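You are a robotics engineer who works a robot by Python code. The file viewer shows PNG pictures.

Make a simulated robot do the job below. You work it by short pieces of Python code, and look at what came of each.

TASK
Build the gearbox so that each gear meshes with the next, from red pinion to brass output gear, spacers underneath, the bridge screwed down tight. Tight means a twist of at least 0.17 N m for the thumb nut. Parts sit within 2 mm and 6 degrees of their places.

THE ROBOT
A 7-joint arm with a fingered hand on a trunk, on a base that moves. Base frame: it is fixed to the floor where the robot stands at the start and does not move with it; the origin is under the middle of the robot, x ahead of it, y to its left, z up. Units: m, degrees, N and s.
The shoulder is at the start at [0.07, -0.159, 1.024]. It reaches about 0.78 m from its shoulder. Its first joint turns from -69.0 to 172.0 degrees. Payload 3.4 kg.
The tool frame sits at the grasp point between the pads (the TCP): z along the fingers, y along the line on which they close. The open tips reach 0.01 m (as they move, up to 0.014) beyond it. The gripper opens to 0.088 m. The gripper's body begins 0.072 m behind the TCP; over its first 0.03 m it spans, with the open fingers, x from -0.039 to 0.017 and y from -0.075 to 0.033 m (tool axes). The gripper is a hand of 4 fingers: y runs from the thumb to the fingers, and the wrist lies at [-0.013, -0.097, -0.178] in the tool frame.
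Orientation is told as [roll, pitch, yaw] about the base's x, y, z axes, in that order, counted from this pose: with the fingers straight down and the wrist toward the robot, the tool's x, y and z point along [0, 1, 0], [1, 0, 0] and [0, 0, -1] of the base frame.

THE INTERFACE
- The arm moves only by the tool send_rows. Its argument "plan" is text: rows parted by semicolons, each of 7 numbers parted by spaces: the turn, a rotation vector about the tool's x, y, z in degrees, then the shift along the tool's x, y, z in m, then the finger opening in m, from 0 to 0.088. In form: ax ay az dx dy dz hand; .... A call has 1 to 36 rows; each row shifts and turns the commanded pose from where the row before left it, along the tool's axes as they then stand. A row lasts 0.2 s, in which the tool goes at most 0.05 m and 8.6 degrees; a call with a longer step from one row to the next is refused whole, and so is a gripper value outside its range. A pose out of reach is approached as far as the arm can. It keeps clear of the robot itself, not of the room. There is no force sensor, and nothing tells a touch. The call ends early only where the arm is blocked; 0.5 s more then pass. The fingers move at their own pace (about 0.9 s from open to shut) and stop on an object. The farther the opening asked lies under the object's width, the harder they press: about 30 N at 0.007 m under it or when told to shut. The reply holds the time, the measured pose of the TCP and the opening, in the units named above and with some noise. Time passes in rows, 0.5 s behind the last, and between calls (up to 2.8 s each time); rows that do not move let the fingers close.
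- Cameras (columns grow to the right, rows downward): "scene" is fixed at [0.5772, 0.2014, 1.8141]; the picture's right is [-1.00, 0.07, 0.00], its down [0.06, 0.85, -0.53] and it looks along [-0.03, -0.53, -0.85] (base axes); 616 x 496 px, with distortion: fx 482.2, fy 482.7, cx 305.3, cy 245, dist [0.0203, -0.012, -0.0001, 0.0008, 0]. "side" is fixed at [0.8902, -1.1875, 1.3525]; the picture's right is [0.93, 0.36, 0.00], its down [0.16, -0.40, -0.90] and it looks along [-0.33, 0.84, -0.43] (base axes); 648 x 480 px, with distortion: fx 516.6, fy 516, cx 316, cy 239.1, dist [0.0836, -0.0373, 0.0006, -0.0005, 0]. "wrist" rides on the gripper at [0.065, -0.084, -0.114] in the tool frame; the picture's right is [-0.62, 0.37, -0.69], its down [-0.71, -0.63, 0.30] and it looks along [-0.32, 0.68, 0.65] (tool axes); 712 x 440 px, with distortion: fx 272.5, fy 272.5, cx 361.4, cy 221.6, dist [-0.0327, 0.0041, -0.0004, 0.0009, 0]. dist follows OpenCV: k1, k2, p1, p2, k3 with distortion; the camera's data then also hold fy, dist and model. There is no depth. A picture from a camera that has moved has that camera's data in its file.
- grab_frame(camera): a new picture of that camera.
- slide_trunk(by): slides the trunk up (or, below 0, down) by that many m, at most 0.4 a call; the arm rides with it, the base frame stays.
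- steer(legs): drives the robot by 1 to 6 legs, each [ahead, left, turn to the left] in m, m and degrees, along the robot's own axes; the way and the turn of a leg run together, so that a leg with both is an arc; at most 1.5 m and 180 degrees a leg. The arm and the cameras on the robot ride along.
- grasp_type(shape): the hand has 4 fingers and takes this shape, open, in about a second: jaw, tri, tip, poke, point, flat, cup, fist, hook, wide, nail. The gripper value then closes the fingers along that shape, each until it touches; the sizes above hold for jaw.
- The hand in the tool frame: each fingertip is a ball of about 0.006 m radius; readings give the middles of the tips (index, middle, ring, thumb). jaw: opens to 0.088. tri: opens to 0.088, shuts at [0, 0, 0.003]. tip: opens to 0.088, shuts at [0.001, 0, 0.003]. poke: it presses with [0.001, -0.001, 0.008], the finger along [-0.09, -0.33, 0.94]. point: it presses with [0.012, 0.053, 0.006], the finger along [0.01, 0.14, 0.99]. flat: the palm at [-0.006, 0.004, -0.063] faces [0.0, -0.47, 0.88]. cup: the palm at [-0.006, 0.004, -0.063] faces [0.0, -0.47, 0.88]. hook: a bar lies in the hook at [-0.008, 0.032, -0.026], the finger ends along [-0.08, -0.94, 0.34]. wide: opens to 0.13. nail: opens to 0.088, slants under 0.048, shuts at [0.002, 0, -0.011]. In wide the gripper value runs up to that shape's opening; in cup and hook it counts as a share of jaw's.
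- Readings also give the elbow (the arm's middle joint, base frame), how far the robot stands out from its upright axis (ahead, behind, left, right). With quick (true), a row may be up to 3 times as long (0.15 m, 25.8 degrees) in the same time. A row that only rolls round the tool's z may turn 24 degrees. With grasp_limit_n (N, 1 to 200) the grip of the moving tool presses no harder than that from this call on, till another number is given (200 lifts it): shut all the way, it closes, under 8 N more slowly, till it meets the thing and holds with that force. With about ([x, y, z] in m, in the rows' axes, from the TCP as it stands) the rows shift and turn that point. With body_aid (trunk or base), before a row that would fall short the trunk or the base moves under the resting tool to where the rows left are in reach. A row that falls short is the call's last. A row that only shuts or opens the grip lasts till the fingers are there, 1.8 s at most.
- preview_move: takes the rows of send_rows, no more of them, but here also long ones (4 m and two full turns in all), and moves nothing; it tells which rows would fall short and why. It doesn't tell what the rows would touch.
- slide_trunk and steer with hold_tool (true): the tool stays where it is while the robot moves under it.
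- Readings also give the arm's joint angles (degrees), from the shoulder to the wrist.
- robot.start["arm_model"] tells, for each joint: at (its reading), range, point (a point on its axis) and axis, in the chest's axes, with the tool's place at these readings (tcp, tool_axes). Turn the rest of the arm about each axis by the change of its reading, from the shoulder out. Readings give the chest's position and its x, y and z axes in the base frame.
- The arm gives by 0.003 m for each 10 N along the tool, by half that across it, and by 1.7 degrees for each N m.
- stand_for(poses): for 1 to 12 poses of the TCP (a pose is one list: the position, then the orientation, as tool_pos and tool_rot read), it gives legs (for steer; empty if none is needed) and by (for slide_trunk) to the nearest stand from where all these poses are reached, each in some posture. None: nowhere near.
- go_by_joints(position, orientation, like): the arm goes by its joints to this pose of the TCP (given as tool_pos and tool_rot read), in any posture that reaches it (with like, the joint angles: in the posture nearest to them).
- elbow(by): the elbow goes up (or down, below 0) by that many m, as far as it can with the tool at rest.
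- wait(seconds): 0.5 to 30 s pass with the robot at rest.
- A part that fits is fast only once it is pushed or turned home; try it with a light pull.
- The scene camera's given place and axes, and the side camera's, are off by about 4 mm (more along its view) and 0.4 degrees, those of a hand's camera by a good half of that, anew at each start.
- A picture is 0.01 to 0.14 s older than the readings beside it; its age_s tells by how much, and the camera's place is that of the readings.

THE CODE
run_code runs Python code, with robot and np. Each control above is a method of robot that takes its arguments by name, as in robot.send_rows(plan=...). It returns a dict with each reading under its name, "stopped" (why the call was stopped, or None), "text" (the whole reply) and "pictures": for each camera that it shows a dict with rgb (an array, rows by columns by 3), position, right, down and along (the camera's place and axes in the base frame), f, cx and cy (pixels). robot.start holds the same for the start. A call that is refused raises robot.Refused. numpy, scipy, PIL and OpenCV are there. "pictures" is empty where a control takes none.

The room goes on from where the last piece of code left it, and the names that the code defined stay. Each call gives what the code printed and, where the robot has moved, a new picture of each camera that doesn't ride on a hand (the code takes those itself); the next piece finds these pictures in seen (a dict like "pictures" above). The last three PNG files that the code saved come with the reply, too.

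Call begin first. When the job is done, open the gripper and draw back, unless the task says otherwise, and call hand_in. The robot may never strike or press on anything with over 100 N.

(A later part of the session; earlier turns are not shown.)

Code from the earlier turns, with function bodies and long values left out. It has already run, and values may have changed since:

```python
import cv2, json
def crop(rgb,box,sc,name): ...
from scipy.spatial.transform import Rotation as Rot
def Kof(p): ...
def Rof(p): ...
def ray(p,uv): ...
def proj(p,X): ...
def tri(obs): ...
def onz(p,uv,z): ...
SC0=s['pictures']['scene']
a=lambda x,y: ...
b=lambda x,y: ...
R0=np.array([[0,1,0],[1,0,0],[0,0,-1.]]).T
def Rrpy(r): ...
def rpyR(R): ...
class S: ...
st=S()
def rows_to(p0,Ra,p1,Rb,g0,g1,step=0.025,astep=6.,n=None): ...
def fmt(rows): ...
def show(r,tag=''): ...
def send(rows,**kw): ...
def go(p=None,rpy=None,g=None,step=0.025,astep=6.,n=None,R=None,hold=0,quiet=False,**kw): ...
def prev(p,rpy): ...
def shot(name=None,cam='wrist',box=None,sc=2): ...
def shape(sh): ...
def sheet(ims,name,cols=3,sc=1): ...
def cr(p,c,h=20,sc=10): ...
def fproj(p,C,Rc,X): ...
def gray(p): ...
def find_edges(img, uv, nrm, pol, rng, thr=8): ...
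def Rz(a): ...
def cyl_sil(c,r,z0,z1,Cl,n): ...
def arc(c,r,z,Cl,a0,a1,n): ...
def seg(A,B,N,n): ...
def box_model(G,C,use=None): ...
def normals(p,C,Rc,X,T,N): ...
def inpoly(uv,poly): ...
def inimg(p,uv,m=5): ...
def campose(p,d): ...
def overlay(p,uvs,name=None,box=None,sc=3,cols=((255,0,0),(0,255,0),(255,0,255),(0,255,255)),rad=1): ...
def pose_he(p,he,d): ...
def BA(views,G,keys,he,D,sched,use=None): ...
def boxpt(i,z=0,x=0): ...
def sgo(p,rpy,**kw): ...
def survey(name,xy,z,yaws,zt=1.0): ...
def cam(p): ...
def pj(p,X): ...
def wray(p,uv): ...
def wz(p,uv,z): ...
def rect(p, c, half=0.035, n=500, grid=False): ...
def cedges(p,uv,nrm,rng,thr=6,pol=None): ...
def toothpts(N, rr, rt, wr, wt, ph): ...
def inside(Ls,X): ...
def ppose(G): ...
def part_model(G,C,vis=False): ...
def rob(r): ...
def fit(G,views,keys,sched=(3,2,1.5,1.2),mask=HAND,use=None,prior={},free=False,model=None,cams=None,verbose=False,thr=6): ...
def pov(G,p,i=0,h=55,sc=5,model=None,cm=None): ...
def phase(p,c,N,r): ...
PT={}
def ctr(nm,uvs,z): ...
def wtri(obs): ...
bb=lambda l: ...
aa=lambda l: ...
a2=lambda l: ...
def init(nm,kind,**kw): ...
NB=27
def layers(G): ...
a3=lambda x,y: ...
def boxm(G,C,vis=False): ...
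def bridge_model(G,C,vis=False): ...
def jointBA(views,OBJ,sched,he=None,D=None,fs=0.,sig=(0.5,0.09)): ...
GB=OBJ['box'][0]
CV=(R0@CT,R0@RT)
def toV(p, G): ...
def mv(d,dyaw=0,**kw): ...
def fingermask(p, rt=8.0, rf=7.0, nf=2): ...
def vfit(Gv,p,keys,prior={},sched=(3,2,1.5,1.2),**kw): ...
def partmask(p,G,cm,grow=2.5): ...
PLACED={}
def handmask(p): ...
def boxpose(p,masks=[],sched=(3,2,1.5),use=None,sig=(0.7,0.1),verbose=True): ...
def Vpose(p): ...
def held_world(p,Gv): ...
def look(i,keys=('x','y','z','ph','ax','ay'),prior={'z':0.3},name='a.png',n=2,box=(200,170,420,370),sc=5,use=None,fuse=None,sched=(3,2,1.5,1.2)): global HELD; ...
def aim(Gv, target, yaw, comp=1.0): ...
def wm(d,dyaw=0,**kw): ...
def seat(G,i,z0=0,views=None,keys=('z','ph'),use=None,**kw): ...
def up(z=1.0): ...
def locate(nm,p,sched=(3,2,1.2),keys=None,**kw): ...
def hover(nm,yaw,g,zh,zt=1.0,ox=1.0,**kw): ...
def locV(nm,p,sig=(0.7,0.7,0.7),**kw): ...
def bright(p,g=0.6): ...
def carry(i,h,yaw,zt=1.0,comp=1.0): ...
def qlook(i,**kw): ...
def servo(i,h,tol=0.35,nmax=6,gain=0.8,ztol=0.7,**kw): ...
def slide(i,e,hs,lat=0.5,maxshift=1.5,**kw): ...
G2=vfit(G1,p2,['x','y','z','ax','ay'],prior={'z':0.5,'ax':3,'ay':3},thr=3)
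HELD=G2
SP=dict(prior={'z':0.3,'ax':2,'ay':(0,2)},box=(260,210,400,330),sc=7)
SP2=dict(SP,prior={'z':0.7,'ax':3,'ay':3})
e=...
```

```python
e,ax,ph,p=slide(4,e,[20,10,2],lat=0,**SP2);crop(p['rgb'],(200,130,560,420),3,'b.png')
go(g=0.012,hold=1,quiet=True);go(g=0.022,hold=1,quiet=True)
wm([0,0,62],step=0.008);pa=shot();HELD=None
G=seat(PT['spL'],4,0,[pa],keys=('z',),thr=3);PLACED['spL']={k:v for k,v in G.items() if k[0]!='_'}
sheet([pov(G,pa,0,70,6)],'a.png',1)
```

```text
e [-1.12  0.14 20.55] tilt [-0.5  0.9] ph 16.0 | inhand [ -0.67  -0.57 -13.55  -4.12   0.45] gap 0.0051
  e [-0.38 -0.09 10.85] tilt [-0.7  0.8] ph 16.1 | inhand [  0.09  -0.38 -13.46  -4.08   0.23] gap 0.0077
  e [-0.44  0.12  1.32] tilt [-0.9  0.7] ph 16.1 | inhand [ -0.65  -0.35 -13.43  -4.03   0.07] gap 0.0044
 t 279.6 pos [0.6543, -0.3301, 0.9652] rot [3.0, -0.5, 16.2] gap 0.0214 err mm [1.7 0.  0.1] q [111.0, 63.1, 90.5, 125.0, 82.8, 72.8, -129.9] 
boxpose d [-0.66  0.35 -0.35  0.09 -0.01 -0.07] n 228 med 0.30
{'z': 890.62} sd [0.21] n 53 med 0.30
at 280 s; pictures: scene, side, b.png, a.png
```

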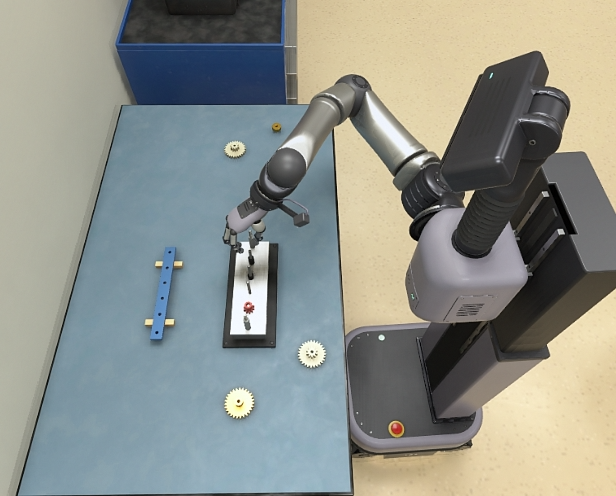

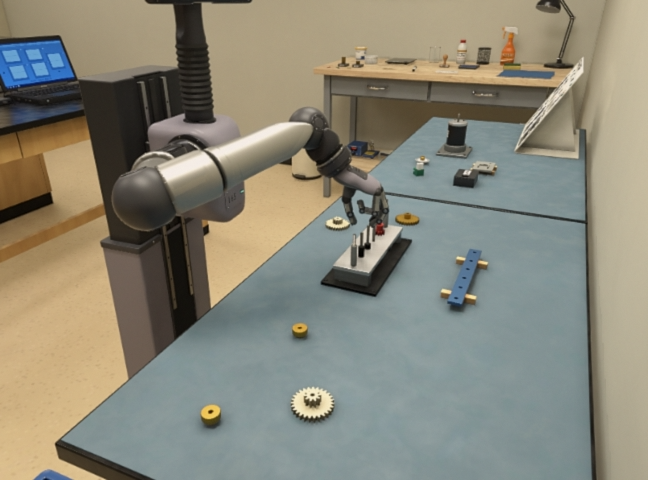

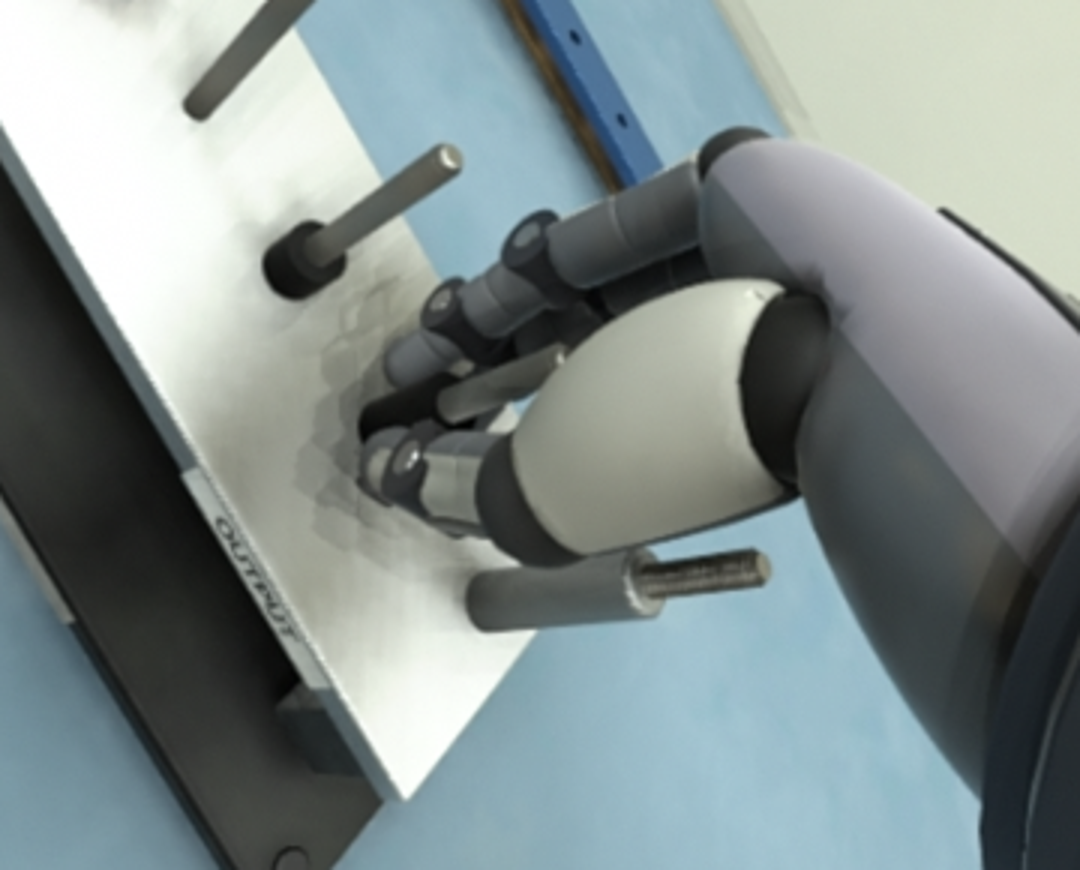

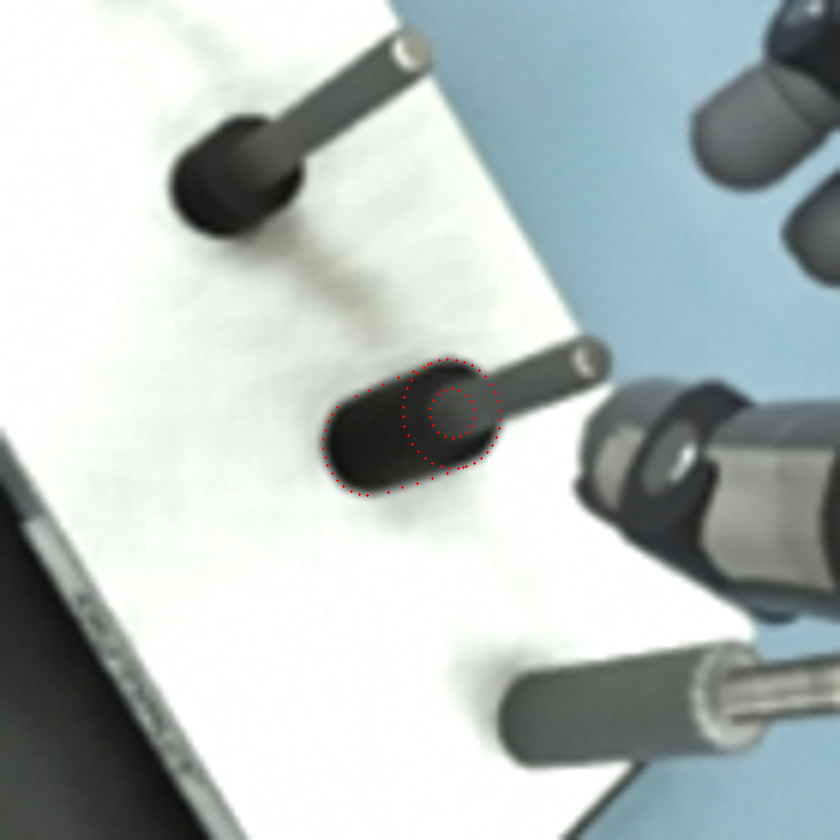

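```python
WH=dict(kind='white',rr=24.2,rt=28.58,wr=2.4,wt=0.82,rr2=7.6,rt2=11.55,wr2=1.76,wt2=0.91,rb=2.87,h1=7.7,h2=19.65)
PT['gW2']=dict(WH,x=535.,y=-129.,z=850.9,ph=1.3,dph=13.2)
print(onz(seen['scene'],(312,352),0.872)-onz(SC0,a(745,1143),0.872)+[0.5525,-0.061,0])
up();sgo([0.535,-0.13,1.0],[0,0,-3],g=0.04,quiet=True);sgo([0.535,-0.13,0.91],[0,0,-3],hold=3);p=shot('a.png',box=(200,190,420,370),sc=4)
```

```text
[ 0.5357 -0.127   0.    ]
 t 284.9 pos [0.5378, -0.1307, 0.9093] rot [0.1, 0.0, -2.9] gap 0.0398 err mm [ 2.8 -0.7 -0.7] q [119.4, 11.3, 84.1, 127.6, 80.3, 90.2, -60.8]
at 285 s; pictures: scene, side, a.png
```

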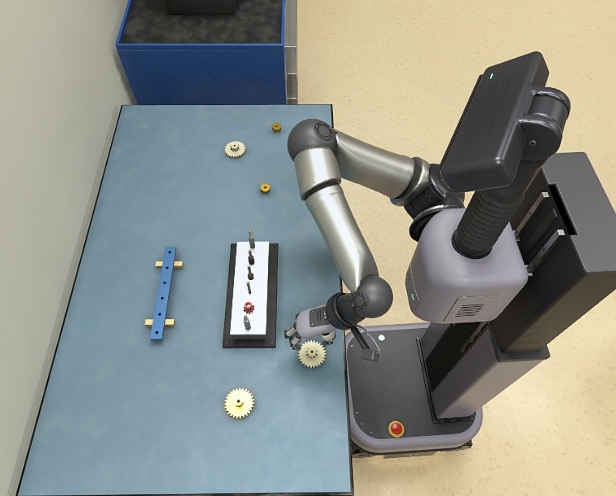

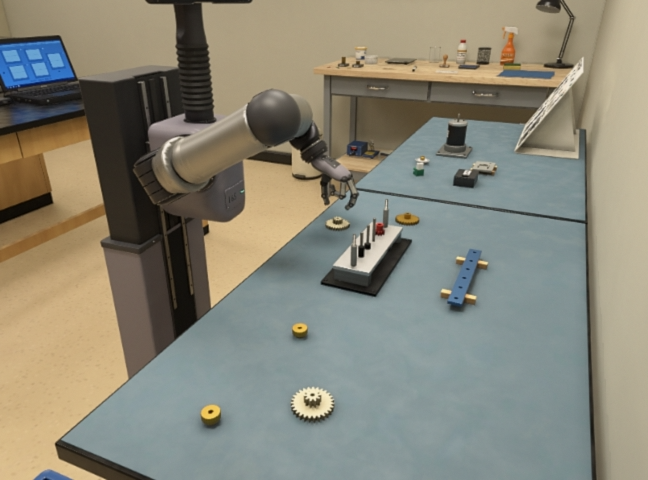

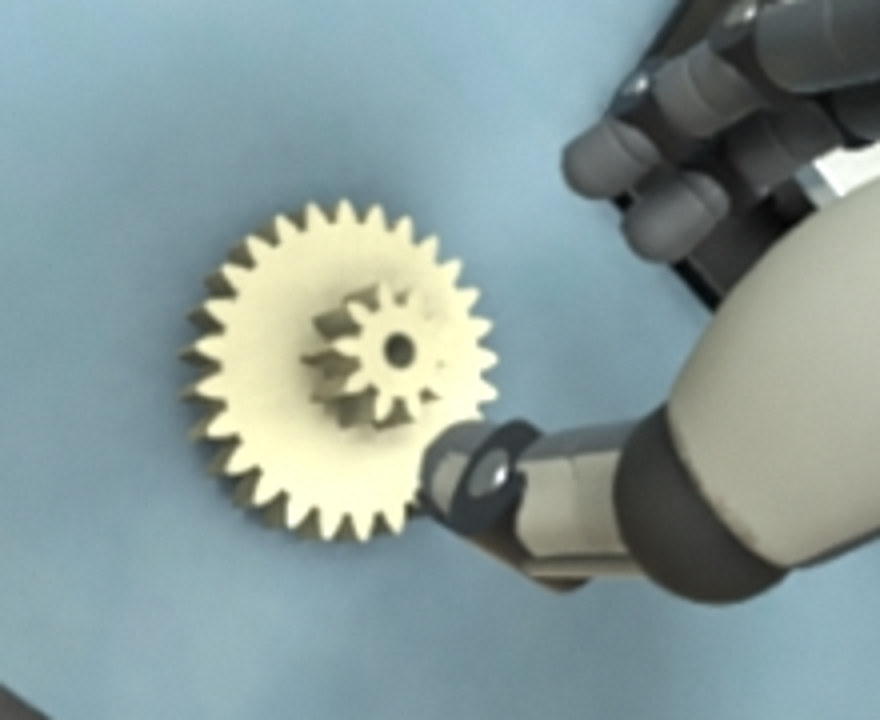

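```python
c=wz(p,(200+399.5/4-.4,190+350/4-.4),0.8705)*1000;G=dict(PT['gW2'],x=c[0],y=c[1])
G['ph']=phase(p,np.array([G['x'],G['y'],G['z']+G['h1']])/1000,NB,0.0265)[0];G['dph']=phase(p,c/1000,10,0.0098)[0]-G['ph']
G=fit(G,[p],['x','y','ph','dph'],(2,1.5,1.2),mask=fingermask(p),verbose=True);PT['gW2']={k:v for k,v in G.items() if k[0]!='_'}
a1=pov(G,p,0,60,6)
Gv=locV('gW2',p);dy=((Gv['ph']+Gv['dph']-18)+18)%36-18;print('dyaw',dy)
mv([Gv['x']-0.5,Gv['y'],Gv['z']+18+8],dyaw=dy,step=0.008);p=shot();Gv=locV('gW2',p)
mv([Gv['x']-0.5,Gv['y'],Gv['z']+18],step=0.004);p=shot();Gv=locV('gW2',p);print(Gv['ph']+Gv['dph'])
sheet([a1,pov(Gv,p,0,60,6,cm=CV)],'a.png',2)
```

```text
{'x': 536.75, 'y': -127.38, 'ph': 1.79, 'dph': 13.11} sd [0.04 0.04 0.09 0.41] n 209 med 0.22
{'x': -1.46, 'y': 3.46, 'z': -58.85, 'ph': 4.76} sd [0.15 0.1  0.29 0.09] n 209 med 0.16
dyaw -0.13406144709556145
 t 286.5 pos [0.534, -0.1273, 0.8771] rot [0.1, -0.1, -2.9] gap 0.0398 err mm [ 0.8 -0.9 -0.1] q [117.0, 8.5, 79.7, 128.3, 75.7, 88.5, -56.6] 
{'x': 0.62, 'y': -0.39, 'z': -27.0, 'ph': 4.75} sd [0.17 0.12 0.26 0.1 ] n 187 med 0.22
 t 287.5 pos [0.535, -0.1266, 0.8687] rot [0.1, -0.1, -2.9] gap 0.0398 err mm [1.7 0.2 0.5] q [115.7, 8.1, 78.9, 128.4, 74.2, 88.7, -55.8] 
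{'x': 1.15, 'y': -0.4, 'z': -17.81, 'ph': 4.85} sd [0.18 0.12 0.25 0.1 ] n 173 med 0.19
17.954188806631606
at 288 s; pictures: scene, side, a.png
```

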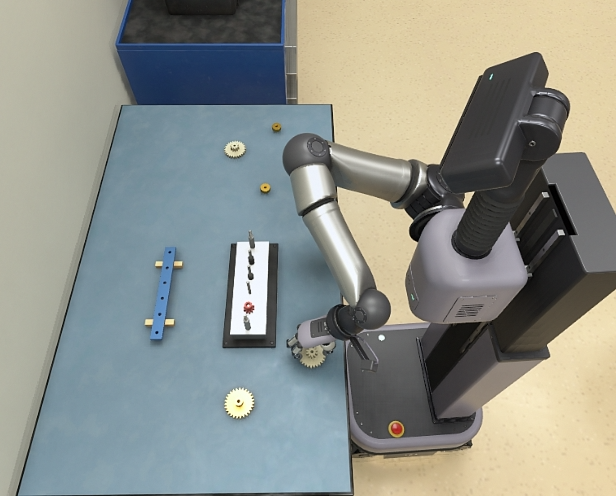

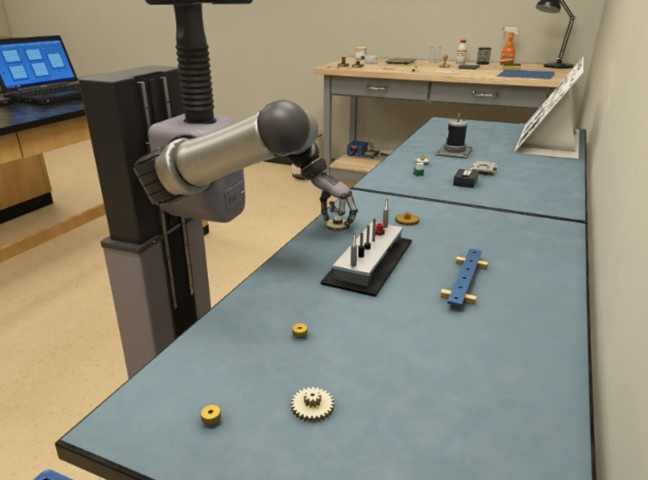

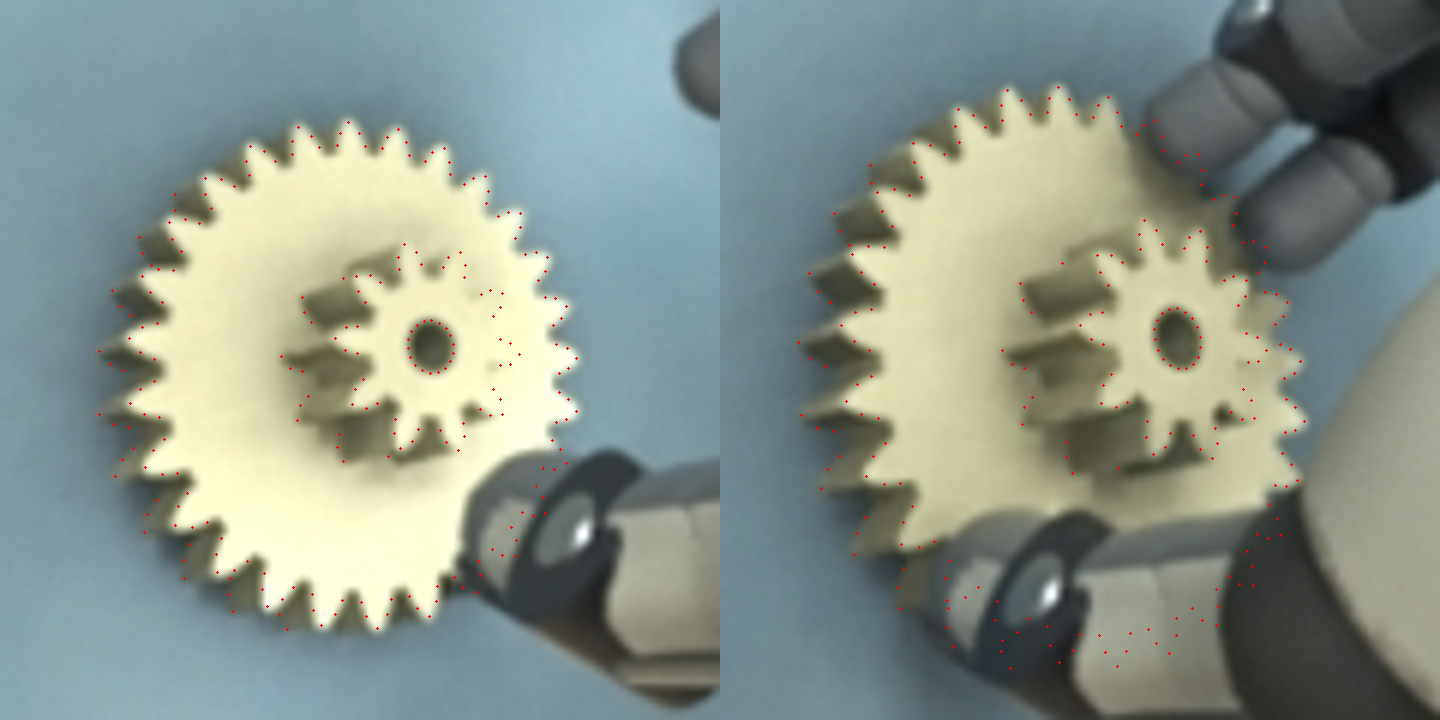

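```python
go(g=0.027,hold=1,quiet=True)
r=go(g=0.0,grasp_limit_n=5,hold=6);print(r['fingertips']);p1=shot()
K6=['x','y','z','ph','ax','ay']
G1=vfit(Gv,p1,K6,prior={'z':0.5},mask=handmask(p1))
r=mv([0,0,10],step=0.002);print(r['fingertips']);p2=shot()
G2=vfit(G1,p2,K6,prior={'z':1},mask=handmask(p2))
sheet([pov(G1,p1,0,60,6,cm=CV),pov(G2,p2,0,60,6,cm=CV)],'a.png',2)
```

```text
t 290.7 pos [0.5349, -0.1267, 0.8688] rot [0.1, -0.1, -2.9] gap 0.0145 err mm [1.6 0.1 0.6] q [115.7, 8.1, 78.9, 128.4, 74.2, 88.7, -55.9] 
[[0.0066, 0.0117, 0.0044], [-0.0077, 0.0136, 0.0025], [-0.0202, -0.0036, -0.0532], [-0.0005, -0.0163, 0.0032]]
{'x': -0.34, 'y': -1.11, 'z': -17.54, 'ph': 2.73, 'ax': -0.32, 'ay': 0.12} sd [0.19 0.15 0.25 0.21 0.33 0.32] n 129 med 0.17
 t 292.3 pos [0.5346, -0.1258, 0.8779] rot [0.1, 0.0, -2.9] gap 0.0155 err mm [ 1.3  1.  -0.3] q [116.6, 8.6, 80.2, 128.2, 75.7, 89.1, -56.9] 
[[0.0082, 0.0112, 0.0038], [-0.0077, 0.0136, 0.0025], [-0.0217, -0.0041, -0.0538], [0.0004, -0.0153, 0.0016]]
{'x': -0.5, 'y': -0.72, 'z': -17.22, 'ph': 4.03, 'ax': -0.91, 'ay': 0.97} sd [0.21 0.16 0.28 0.22 0.38 0.35] n 120 med 0.21
at 292 s; pictures: scene, side, a.png
```

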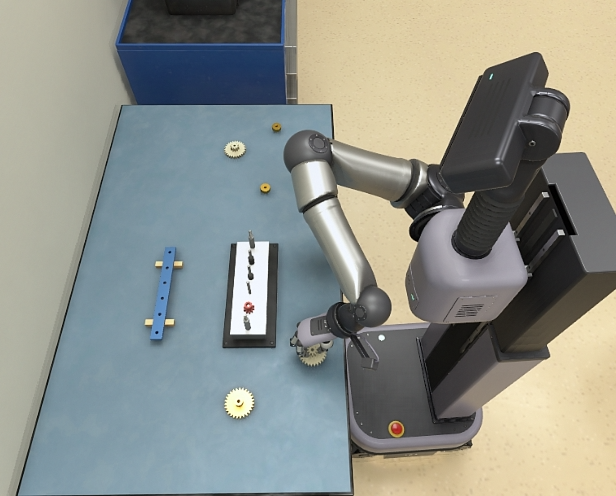

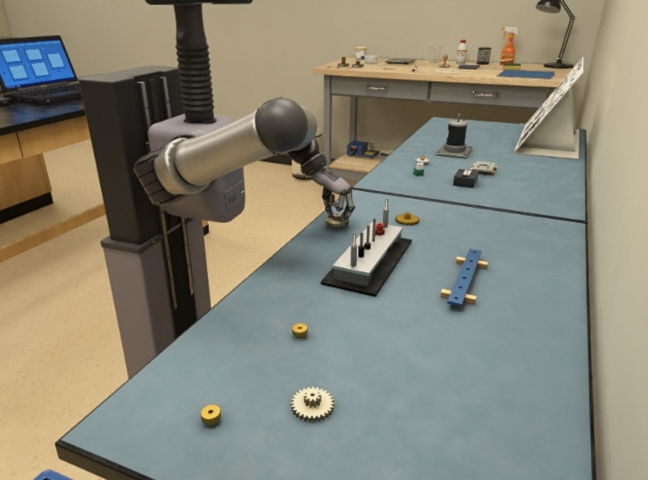

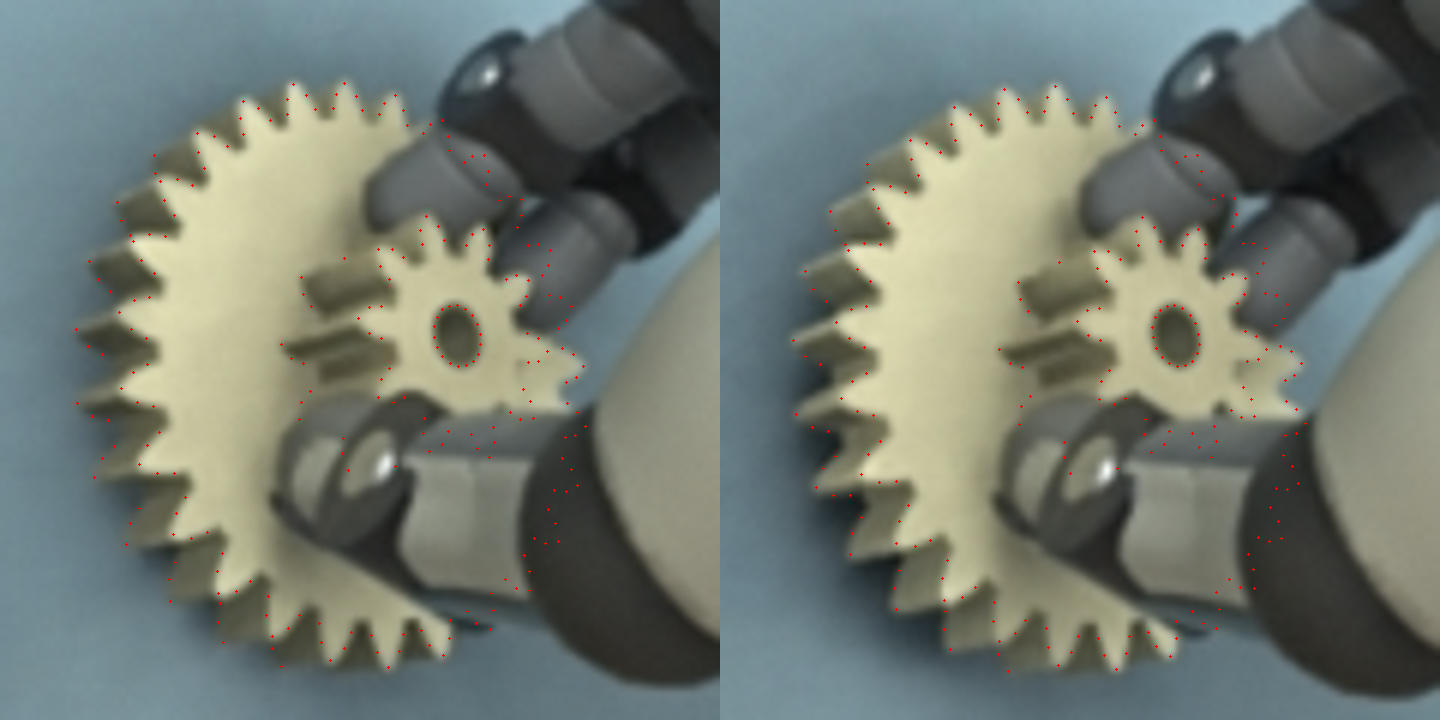

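```python
HELD=G2
_pm=part_model
def part_model(G,C,vis=False):
    X,T,N,pol,tag,v=_pm(G,C,vis);pol=np.where(tag=='bore',pol,0)
    return X,T,N,pol,tag,v
def vfit(Gv,p,keys,prior={},sched=(3,2,1.5,1.2),**kw):
    ps=p if isinstance(p,list) else [p]
    kw.setdefault('mask',handmask(ps[0]) if Gv['kind'] in('white','brass') else fingermask(ps[0]))
    return fit(Gv,ps,keys,sched,cams=[CV]*len(ps),prior=prior,verbose=True,**kw)
def meshph(php):
    be=-90+GB['yaw'];a_=(php-be)%36;return (be+180-a_*10/NB+180/NB)%(360/NB)
def wrapg(x,P=360/27): return (x+P/2)%P-P/2
want=meshph(PLACED['red']['ph']);yaw=8+wrapg(want-HELD['ph']-8);print(want,yaw)
carry(2,58,yaw,zt=1.01)
GP=dict(prior={'z':0.5},box=(230,190,410,350),sc=6,sched=(2,1.5,1.2))
e,ax,ph,p=qlook(2,**GP)
```

```text
9.91344787436152 5.88439870333145
 t 298.6 pos [0.6593, -0.2563, 0.9646] rot [1.1, -1.3, 5.9] gap 0.0154 err mm [ 1.8 -0.3 -0.6] q [114.4, 44.7, 86.9, 122.3, 75.9, 80.2, -105.6] 
  e [ 1.99 -1.57 57.09] tilt [-0.8 -1.2] ph 9.9 | inhand [ -0.31  -1.02 -17.49   0.11   0.39] gap 0.0154
at 299 s; pictures: scene, side, a.png
```

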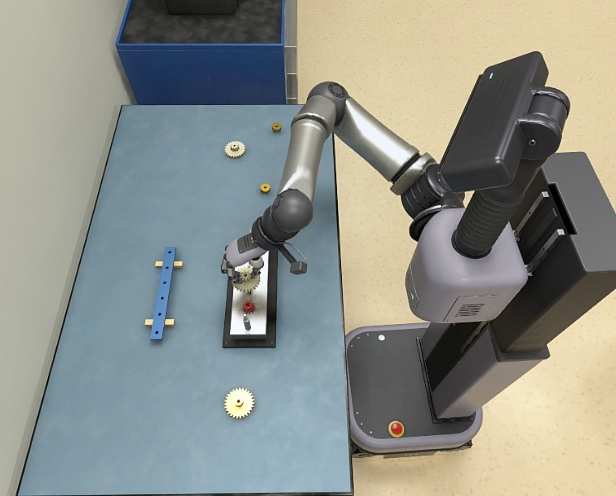

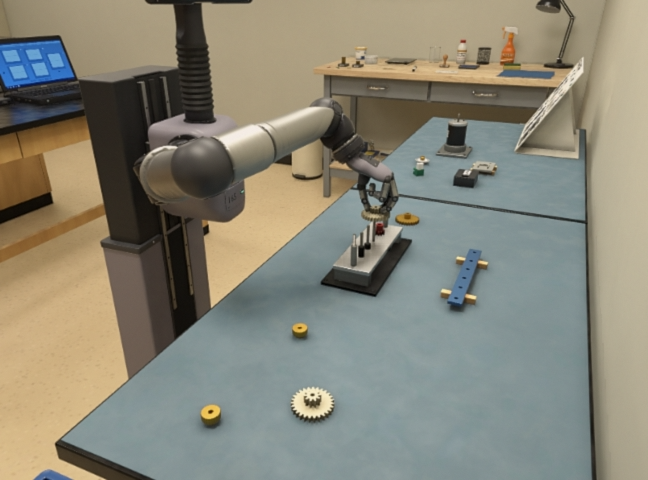

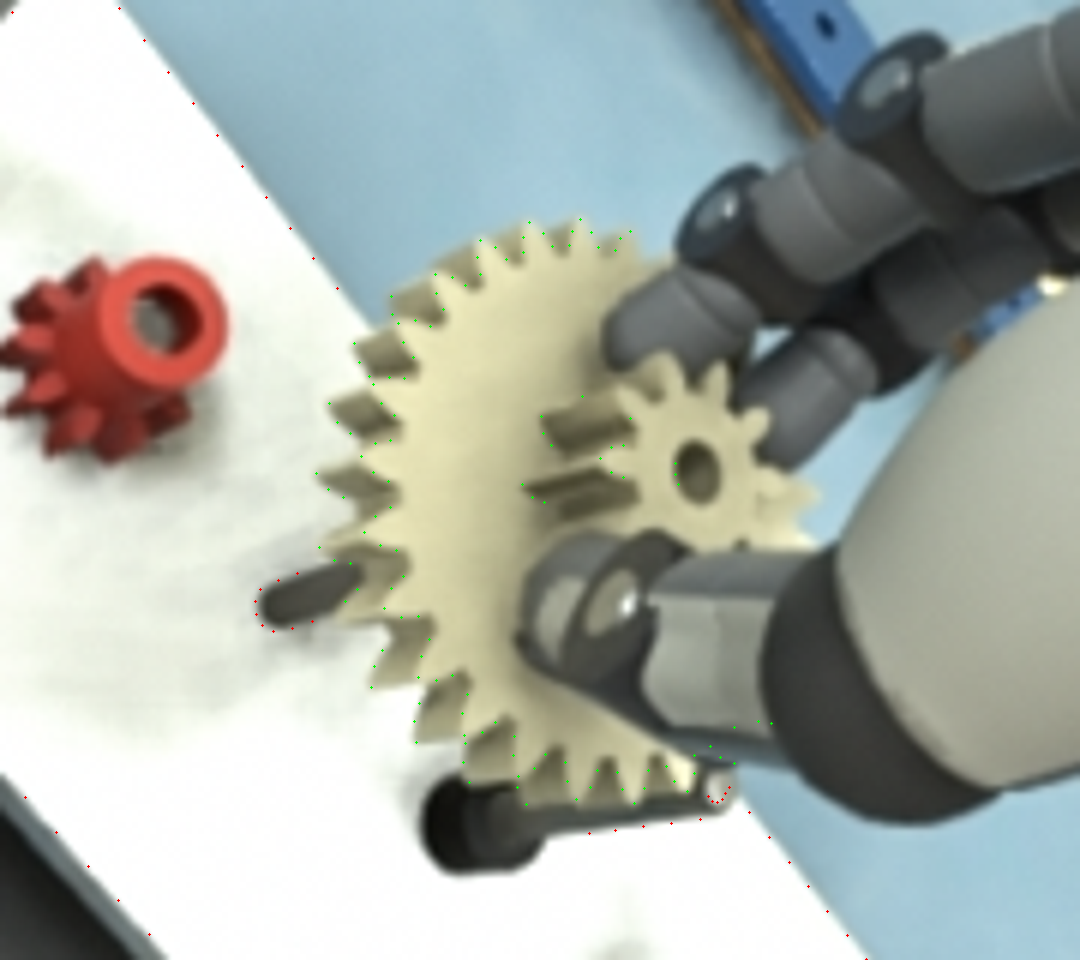

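```python
def vfit(Gv,p,keys,prior={},sched=(3,2,1.5,1.2),**kw):
    ps=p if isinstance(p,list) else [p];p=ps[0]
    if Gv['kind'] in('white','brass'):
        hm=handmask(p);uv=fproj(p,*CV,p['tips']@R0.T);c=uv[3]
        hm[0]=cv2.convexHull(np.r_[hm[0],[c+[20,28],c+[45,35]]].astype(np.float32)).reshape(-1,2)
        kw['mask']=hm[:2]
        def mod(G,C,vis=False):
            X,T,N,pol,tag,v=part_model(G,C,vis)
            if vis: v=v&~(inpoly(fproj(p,*CV,X),hm[2])&np.isin(tag,['t0','b0','b1','s1']))
            return X,T,N,pol,tag,v
        kw['model']=mod
    kw.setdefault('mask',fingermask(p))
    return fit(Gv,ps,keys,sched,cams=[CV]*len(ps),prior=prior,verbose=True,**kw)
e,ax,ph,p=qlook(2,**GP)
def level(ax,gain=1.0):
    rv=np.cross(ax,[0,0,1.])*gain;dR=Rot.from_rotvec(rv).as_matrix();o=(st.R@R0.T)@ppose(HELD)[1]/1000
    go(st.p+o-dR@o,R=dR@st.R,hold=2,quiet=True)
level(ax,0.8)
e,ax,ph,p=servo(2,53,**GP)
```

```text
e [ 2.08 -1.55 57.12] tilt [-1.  -1.1] ph 10.0 | inhand [ -0.16  -1.05 -17.59  -0.06   0.22] gap 0.0154
  e [ 2.41 -1.05 57.39] tilt [ 0.1 -0.2] ph 10.0 | inhand [ -0.11  -1.09 -17.64  -0.14   0.2 ] gap 0.0154
  e [-0.12  0.09 54.07] tilt [ 0.  -0.3] ph 10.1 | inhand [ -0.07  -1.06 -17.66  -0.03   0.15] gap 0.0154
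  e [-0.24 -0.84 52.93] tilt [-0.1  0.9] ph 8.4 | inhand [ -0.4   -1.02 -17.8   -1.2    0.2 ] gap 0.0139
  e [ 0.04  0.03 52.42] tilt [-0.   0.8] ph 8.4 | inhand [ -0.34  -1.04 -17.89  -1.14   0.17] gap 0.0139
at 302 s; pictures: scene, side, a.png
```

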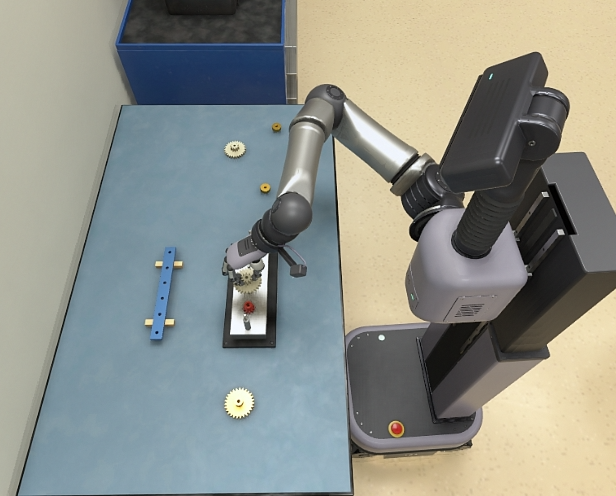

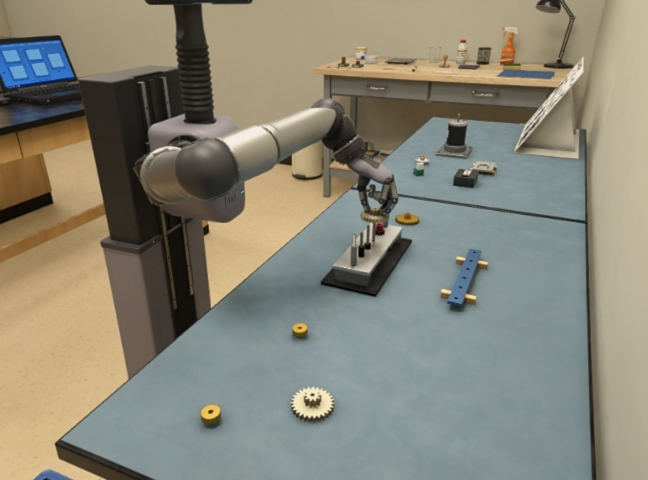

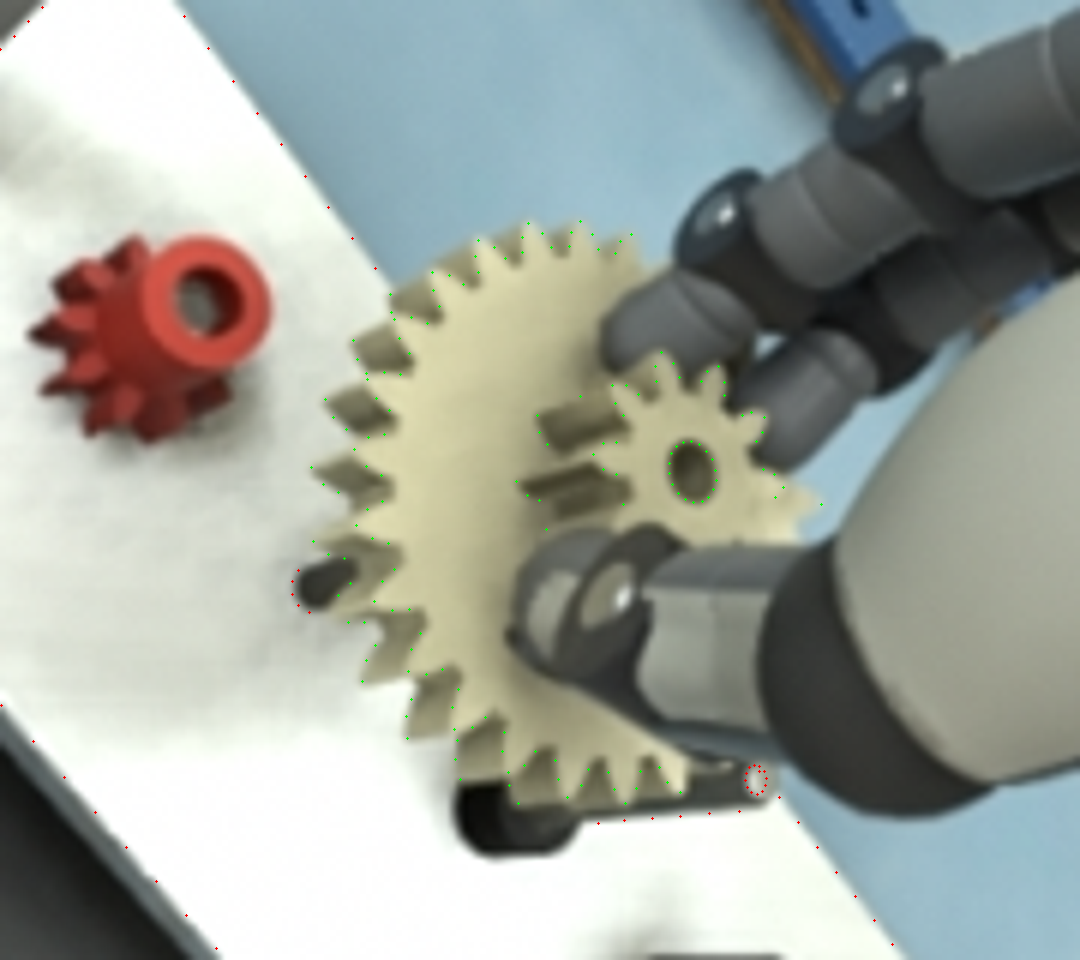

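```python
wm([-0.2,0.1,-5],step=0.001,quiet=True);GP2=dict(GP,prior={'z':1.0},sched=(3,2,1.5,1.2));e,ax,ph,p=qlook(2,**GP2)
if HELD['z']<-16.8: e,ax,ph,p=slide(2,e,[42,34,25],lat=0,**GP2)
```

```text
e [-0.25  0.04 48.09] tilt [-1.3  3.5] ph 8.7 | inhand [  0.04  -1.82 -17.74  -3.93  -0.79] gap 0.0139
  e [-0.19  0.12 42.31] tilt [0.5 0.5] ph 10.8 | inhand [ -0.28  -1.51 -17.55  -0.83   0.6 ] gap 0.0162
  e [-0.14  0.04 34.51] tilt [-0.4  0.9] ph 10.0 | inhand [ -0.13  -1.55 -17.44  -1.22  -0.14] gap 0.0155
  e [-0.2   0.22 23.34] tilt [0.3 0.6] ph 7.7 | inhand [ -0.74  -1.38 -17.52  -0.9    0.53] gap 0.0154
at 309 s; pictures: scene, side, a.png
```

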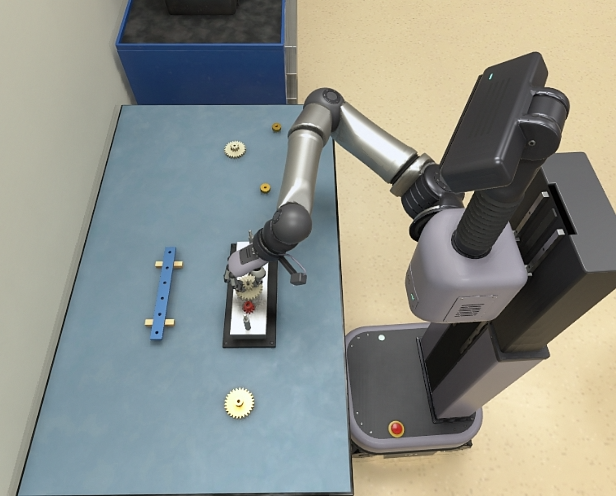

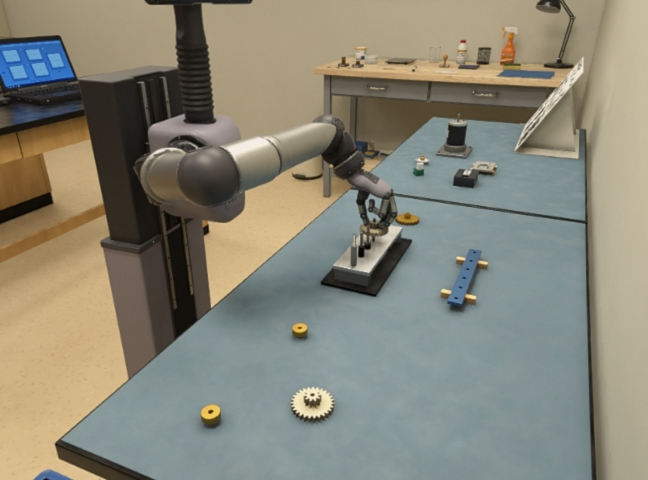

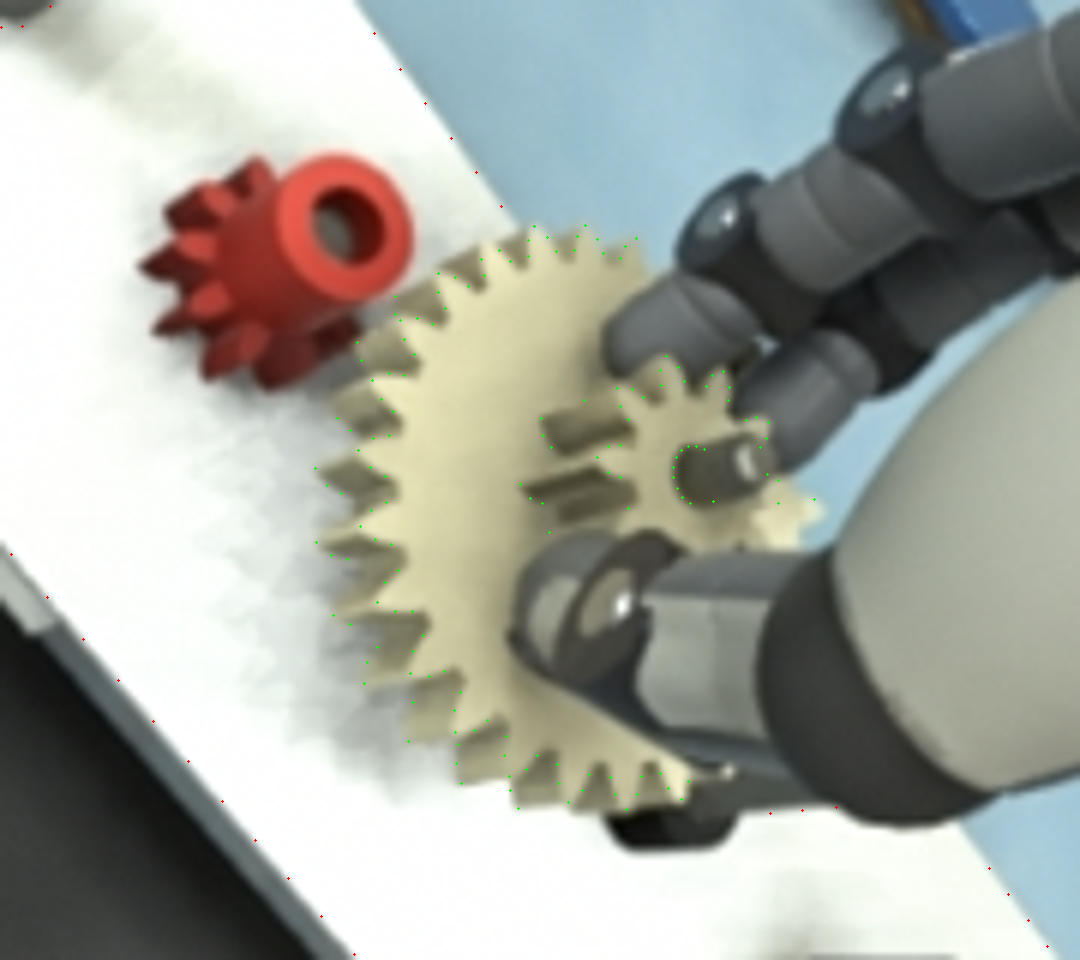

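```python
e,ax,ph,p=slide(2,e,[17,11.5],lat=0,**GP2)
def driver(nm,p,keys=('ph',)):
    G=fit(PLACED[nm],[p],list(keys),(2,1.5,1.2),mask=handmask(p)+partmask(p,HELD,CV,1),verbose=True,use=(lambda t:t!='bore'));PLACED[nm].update({k:G[k] for k in keys});return G
for k in range(3):
    G=driver('red',p);want=meshph(G['ph']);d=wrapg(want-ph);print('want',want,'d',d)
    if abs(d)<0.6: break
    wm([0,0,0],dyaw=d,quiet=True);e,ax,ph,p=qlook(2,**GP2)
```

```text
e [-0.6   0.18 17.22] tilt [0.8 1. ] ph 8.8 | inhand [ -0.5   -1.34 -17.38  -1.21   1.11] gap 0.0151
  e [-0.53  0.2  12.25] tilt [0.8 0.9] ph 8.6 | inhand [ -0.6   -1.23 -17.35  -1.12   1.06] gap 0.0151
{'ph': 22.58} sd [0.39] n 90 med 0.24
want 10.153130032932491 d 1.5492404624020262
  e [-0.49  0.18 11.58] tilt [0.5 0.9] ph 10.1 | inhand [ -0.47  -1.3  -17.37  -1.26   0.86] gap 0.0151
{'ph': 22.61} sd [0.4] n 92 med 0.19
want 10.142000139080064 d 0.035172160930059704
at 312 s; pictures: scene, side, a.png
```

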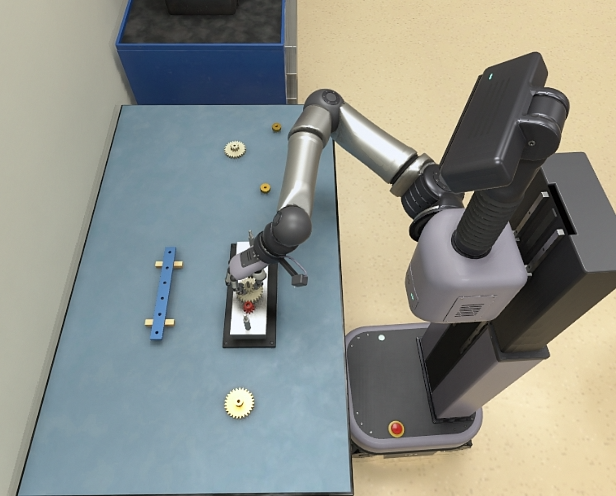

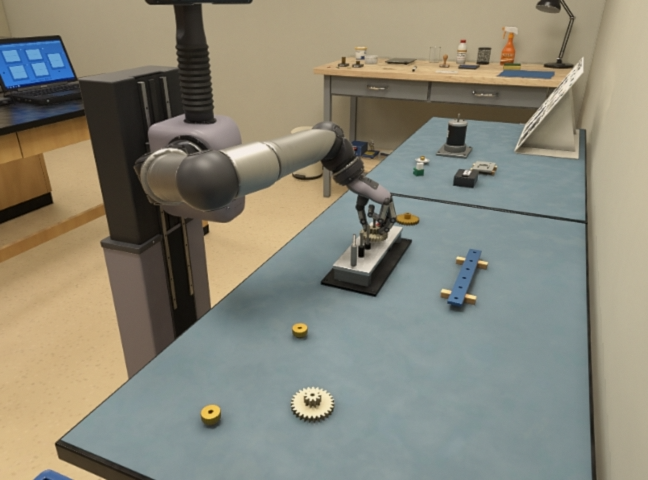

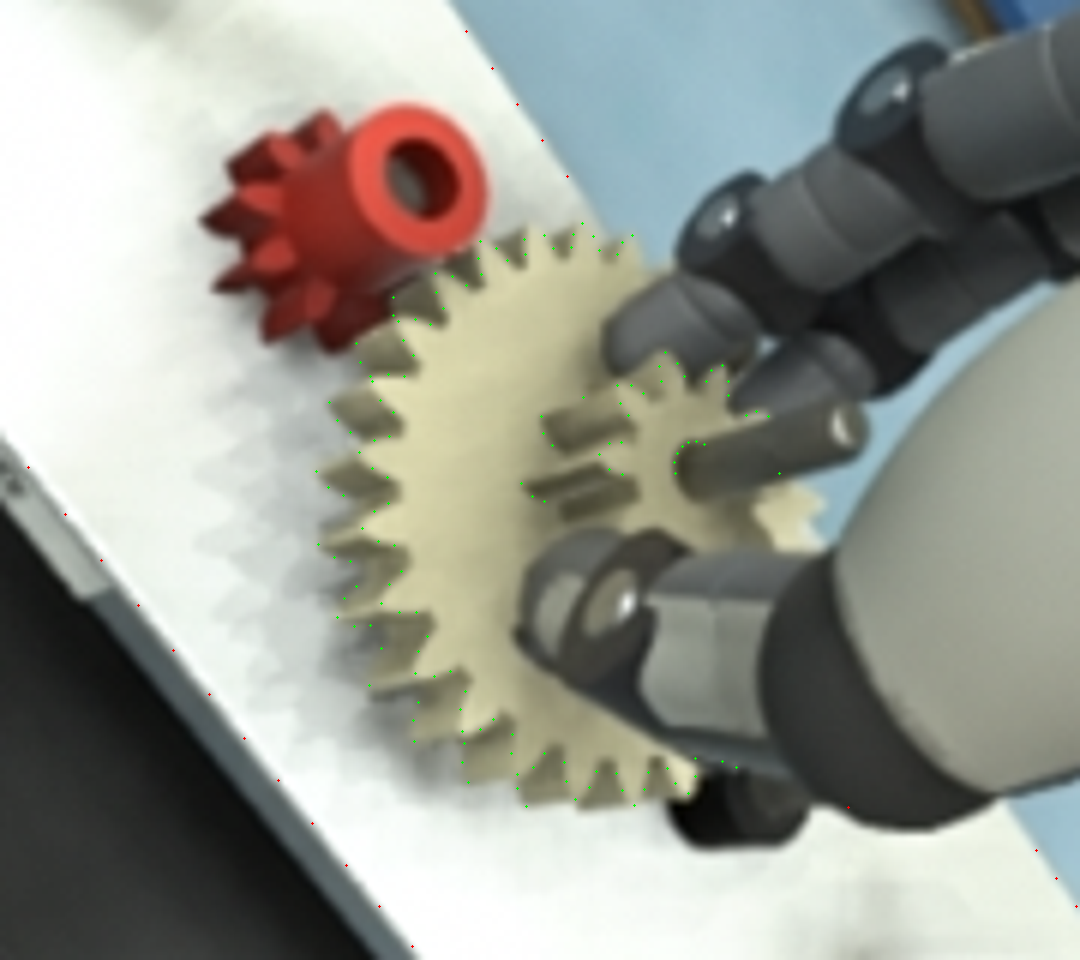

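```python
e,ax,ph,p=slide(2,e,[6.5,0.3],lat=0,**GP2)
```

```text
e [-0.21  0.4   6.3 ] tilt [-0.   0.4] ph 10.7 | inhand [ -0.51  -1.11 -17.15  -0.75   0.14] gap 0.0164
  e [-0.04  0.27  1.03] tilt [-0.1  0.2] ph 11.0 | inhand [ -0.55  -1.14 -17.16  -0.62   0.11] gap 0.0165
at 315 s; pictures: scene, side, a.png
```

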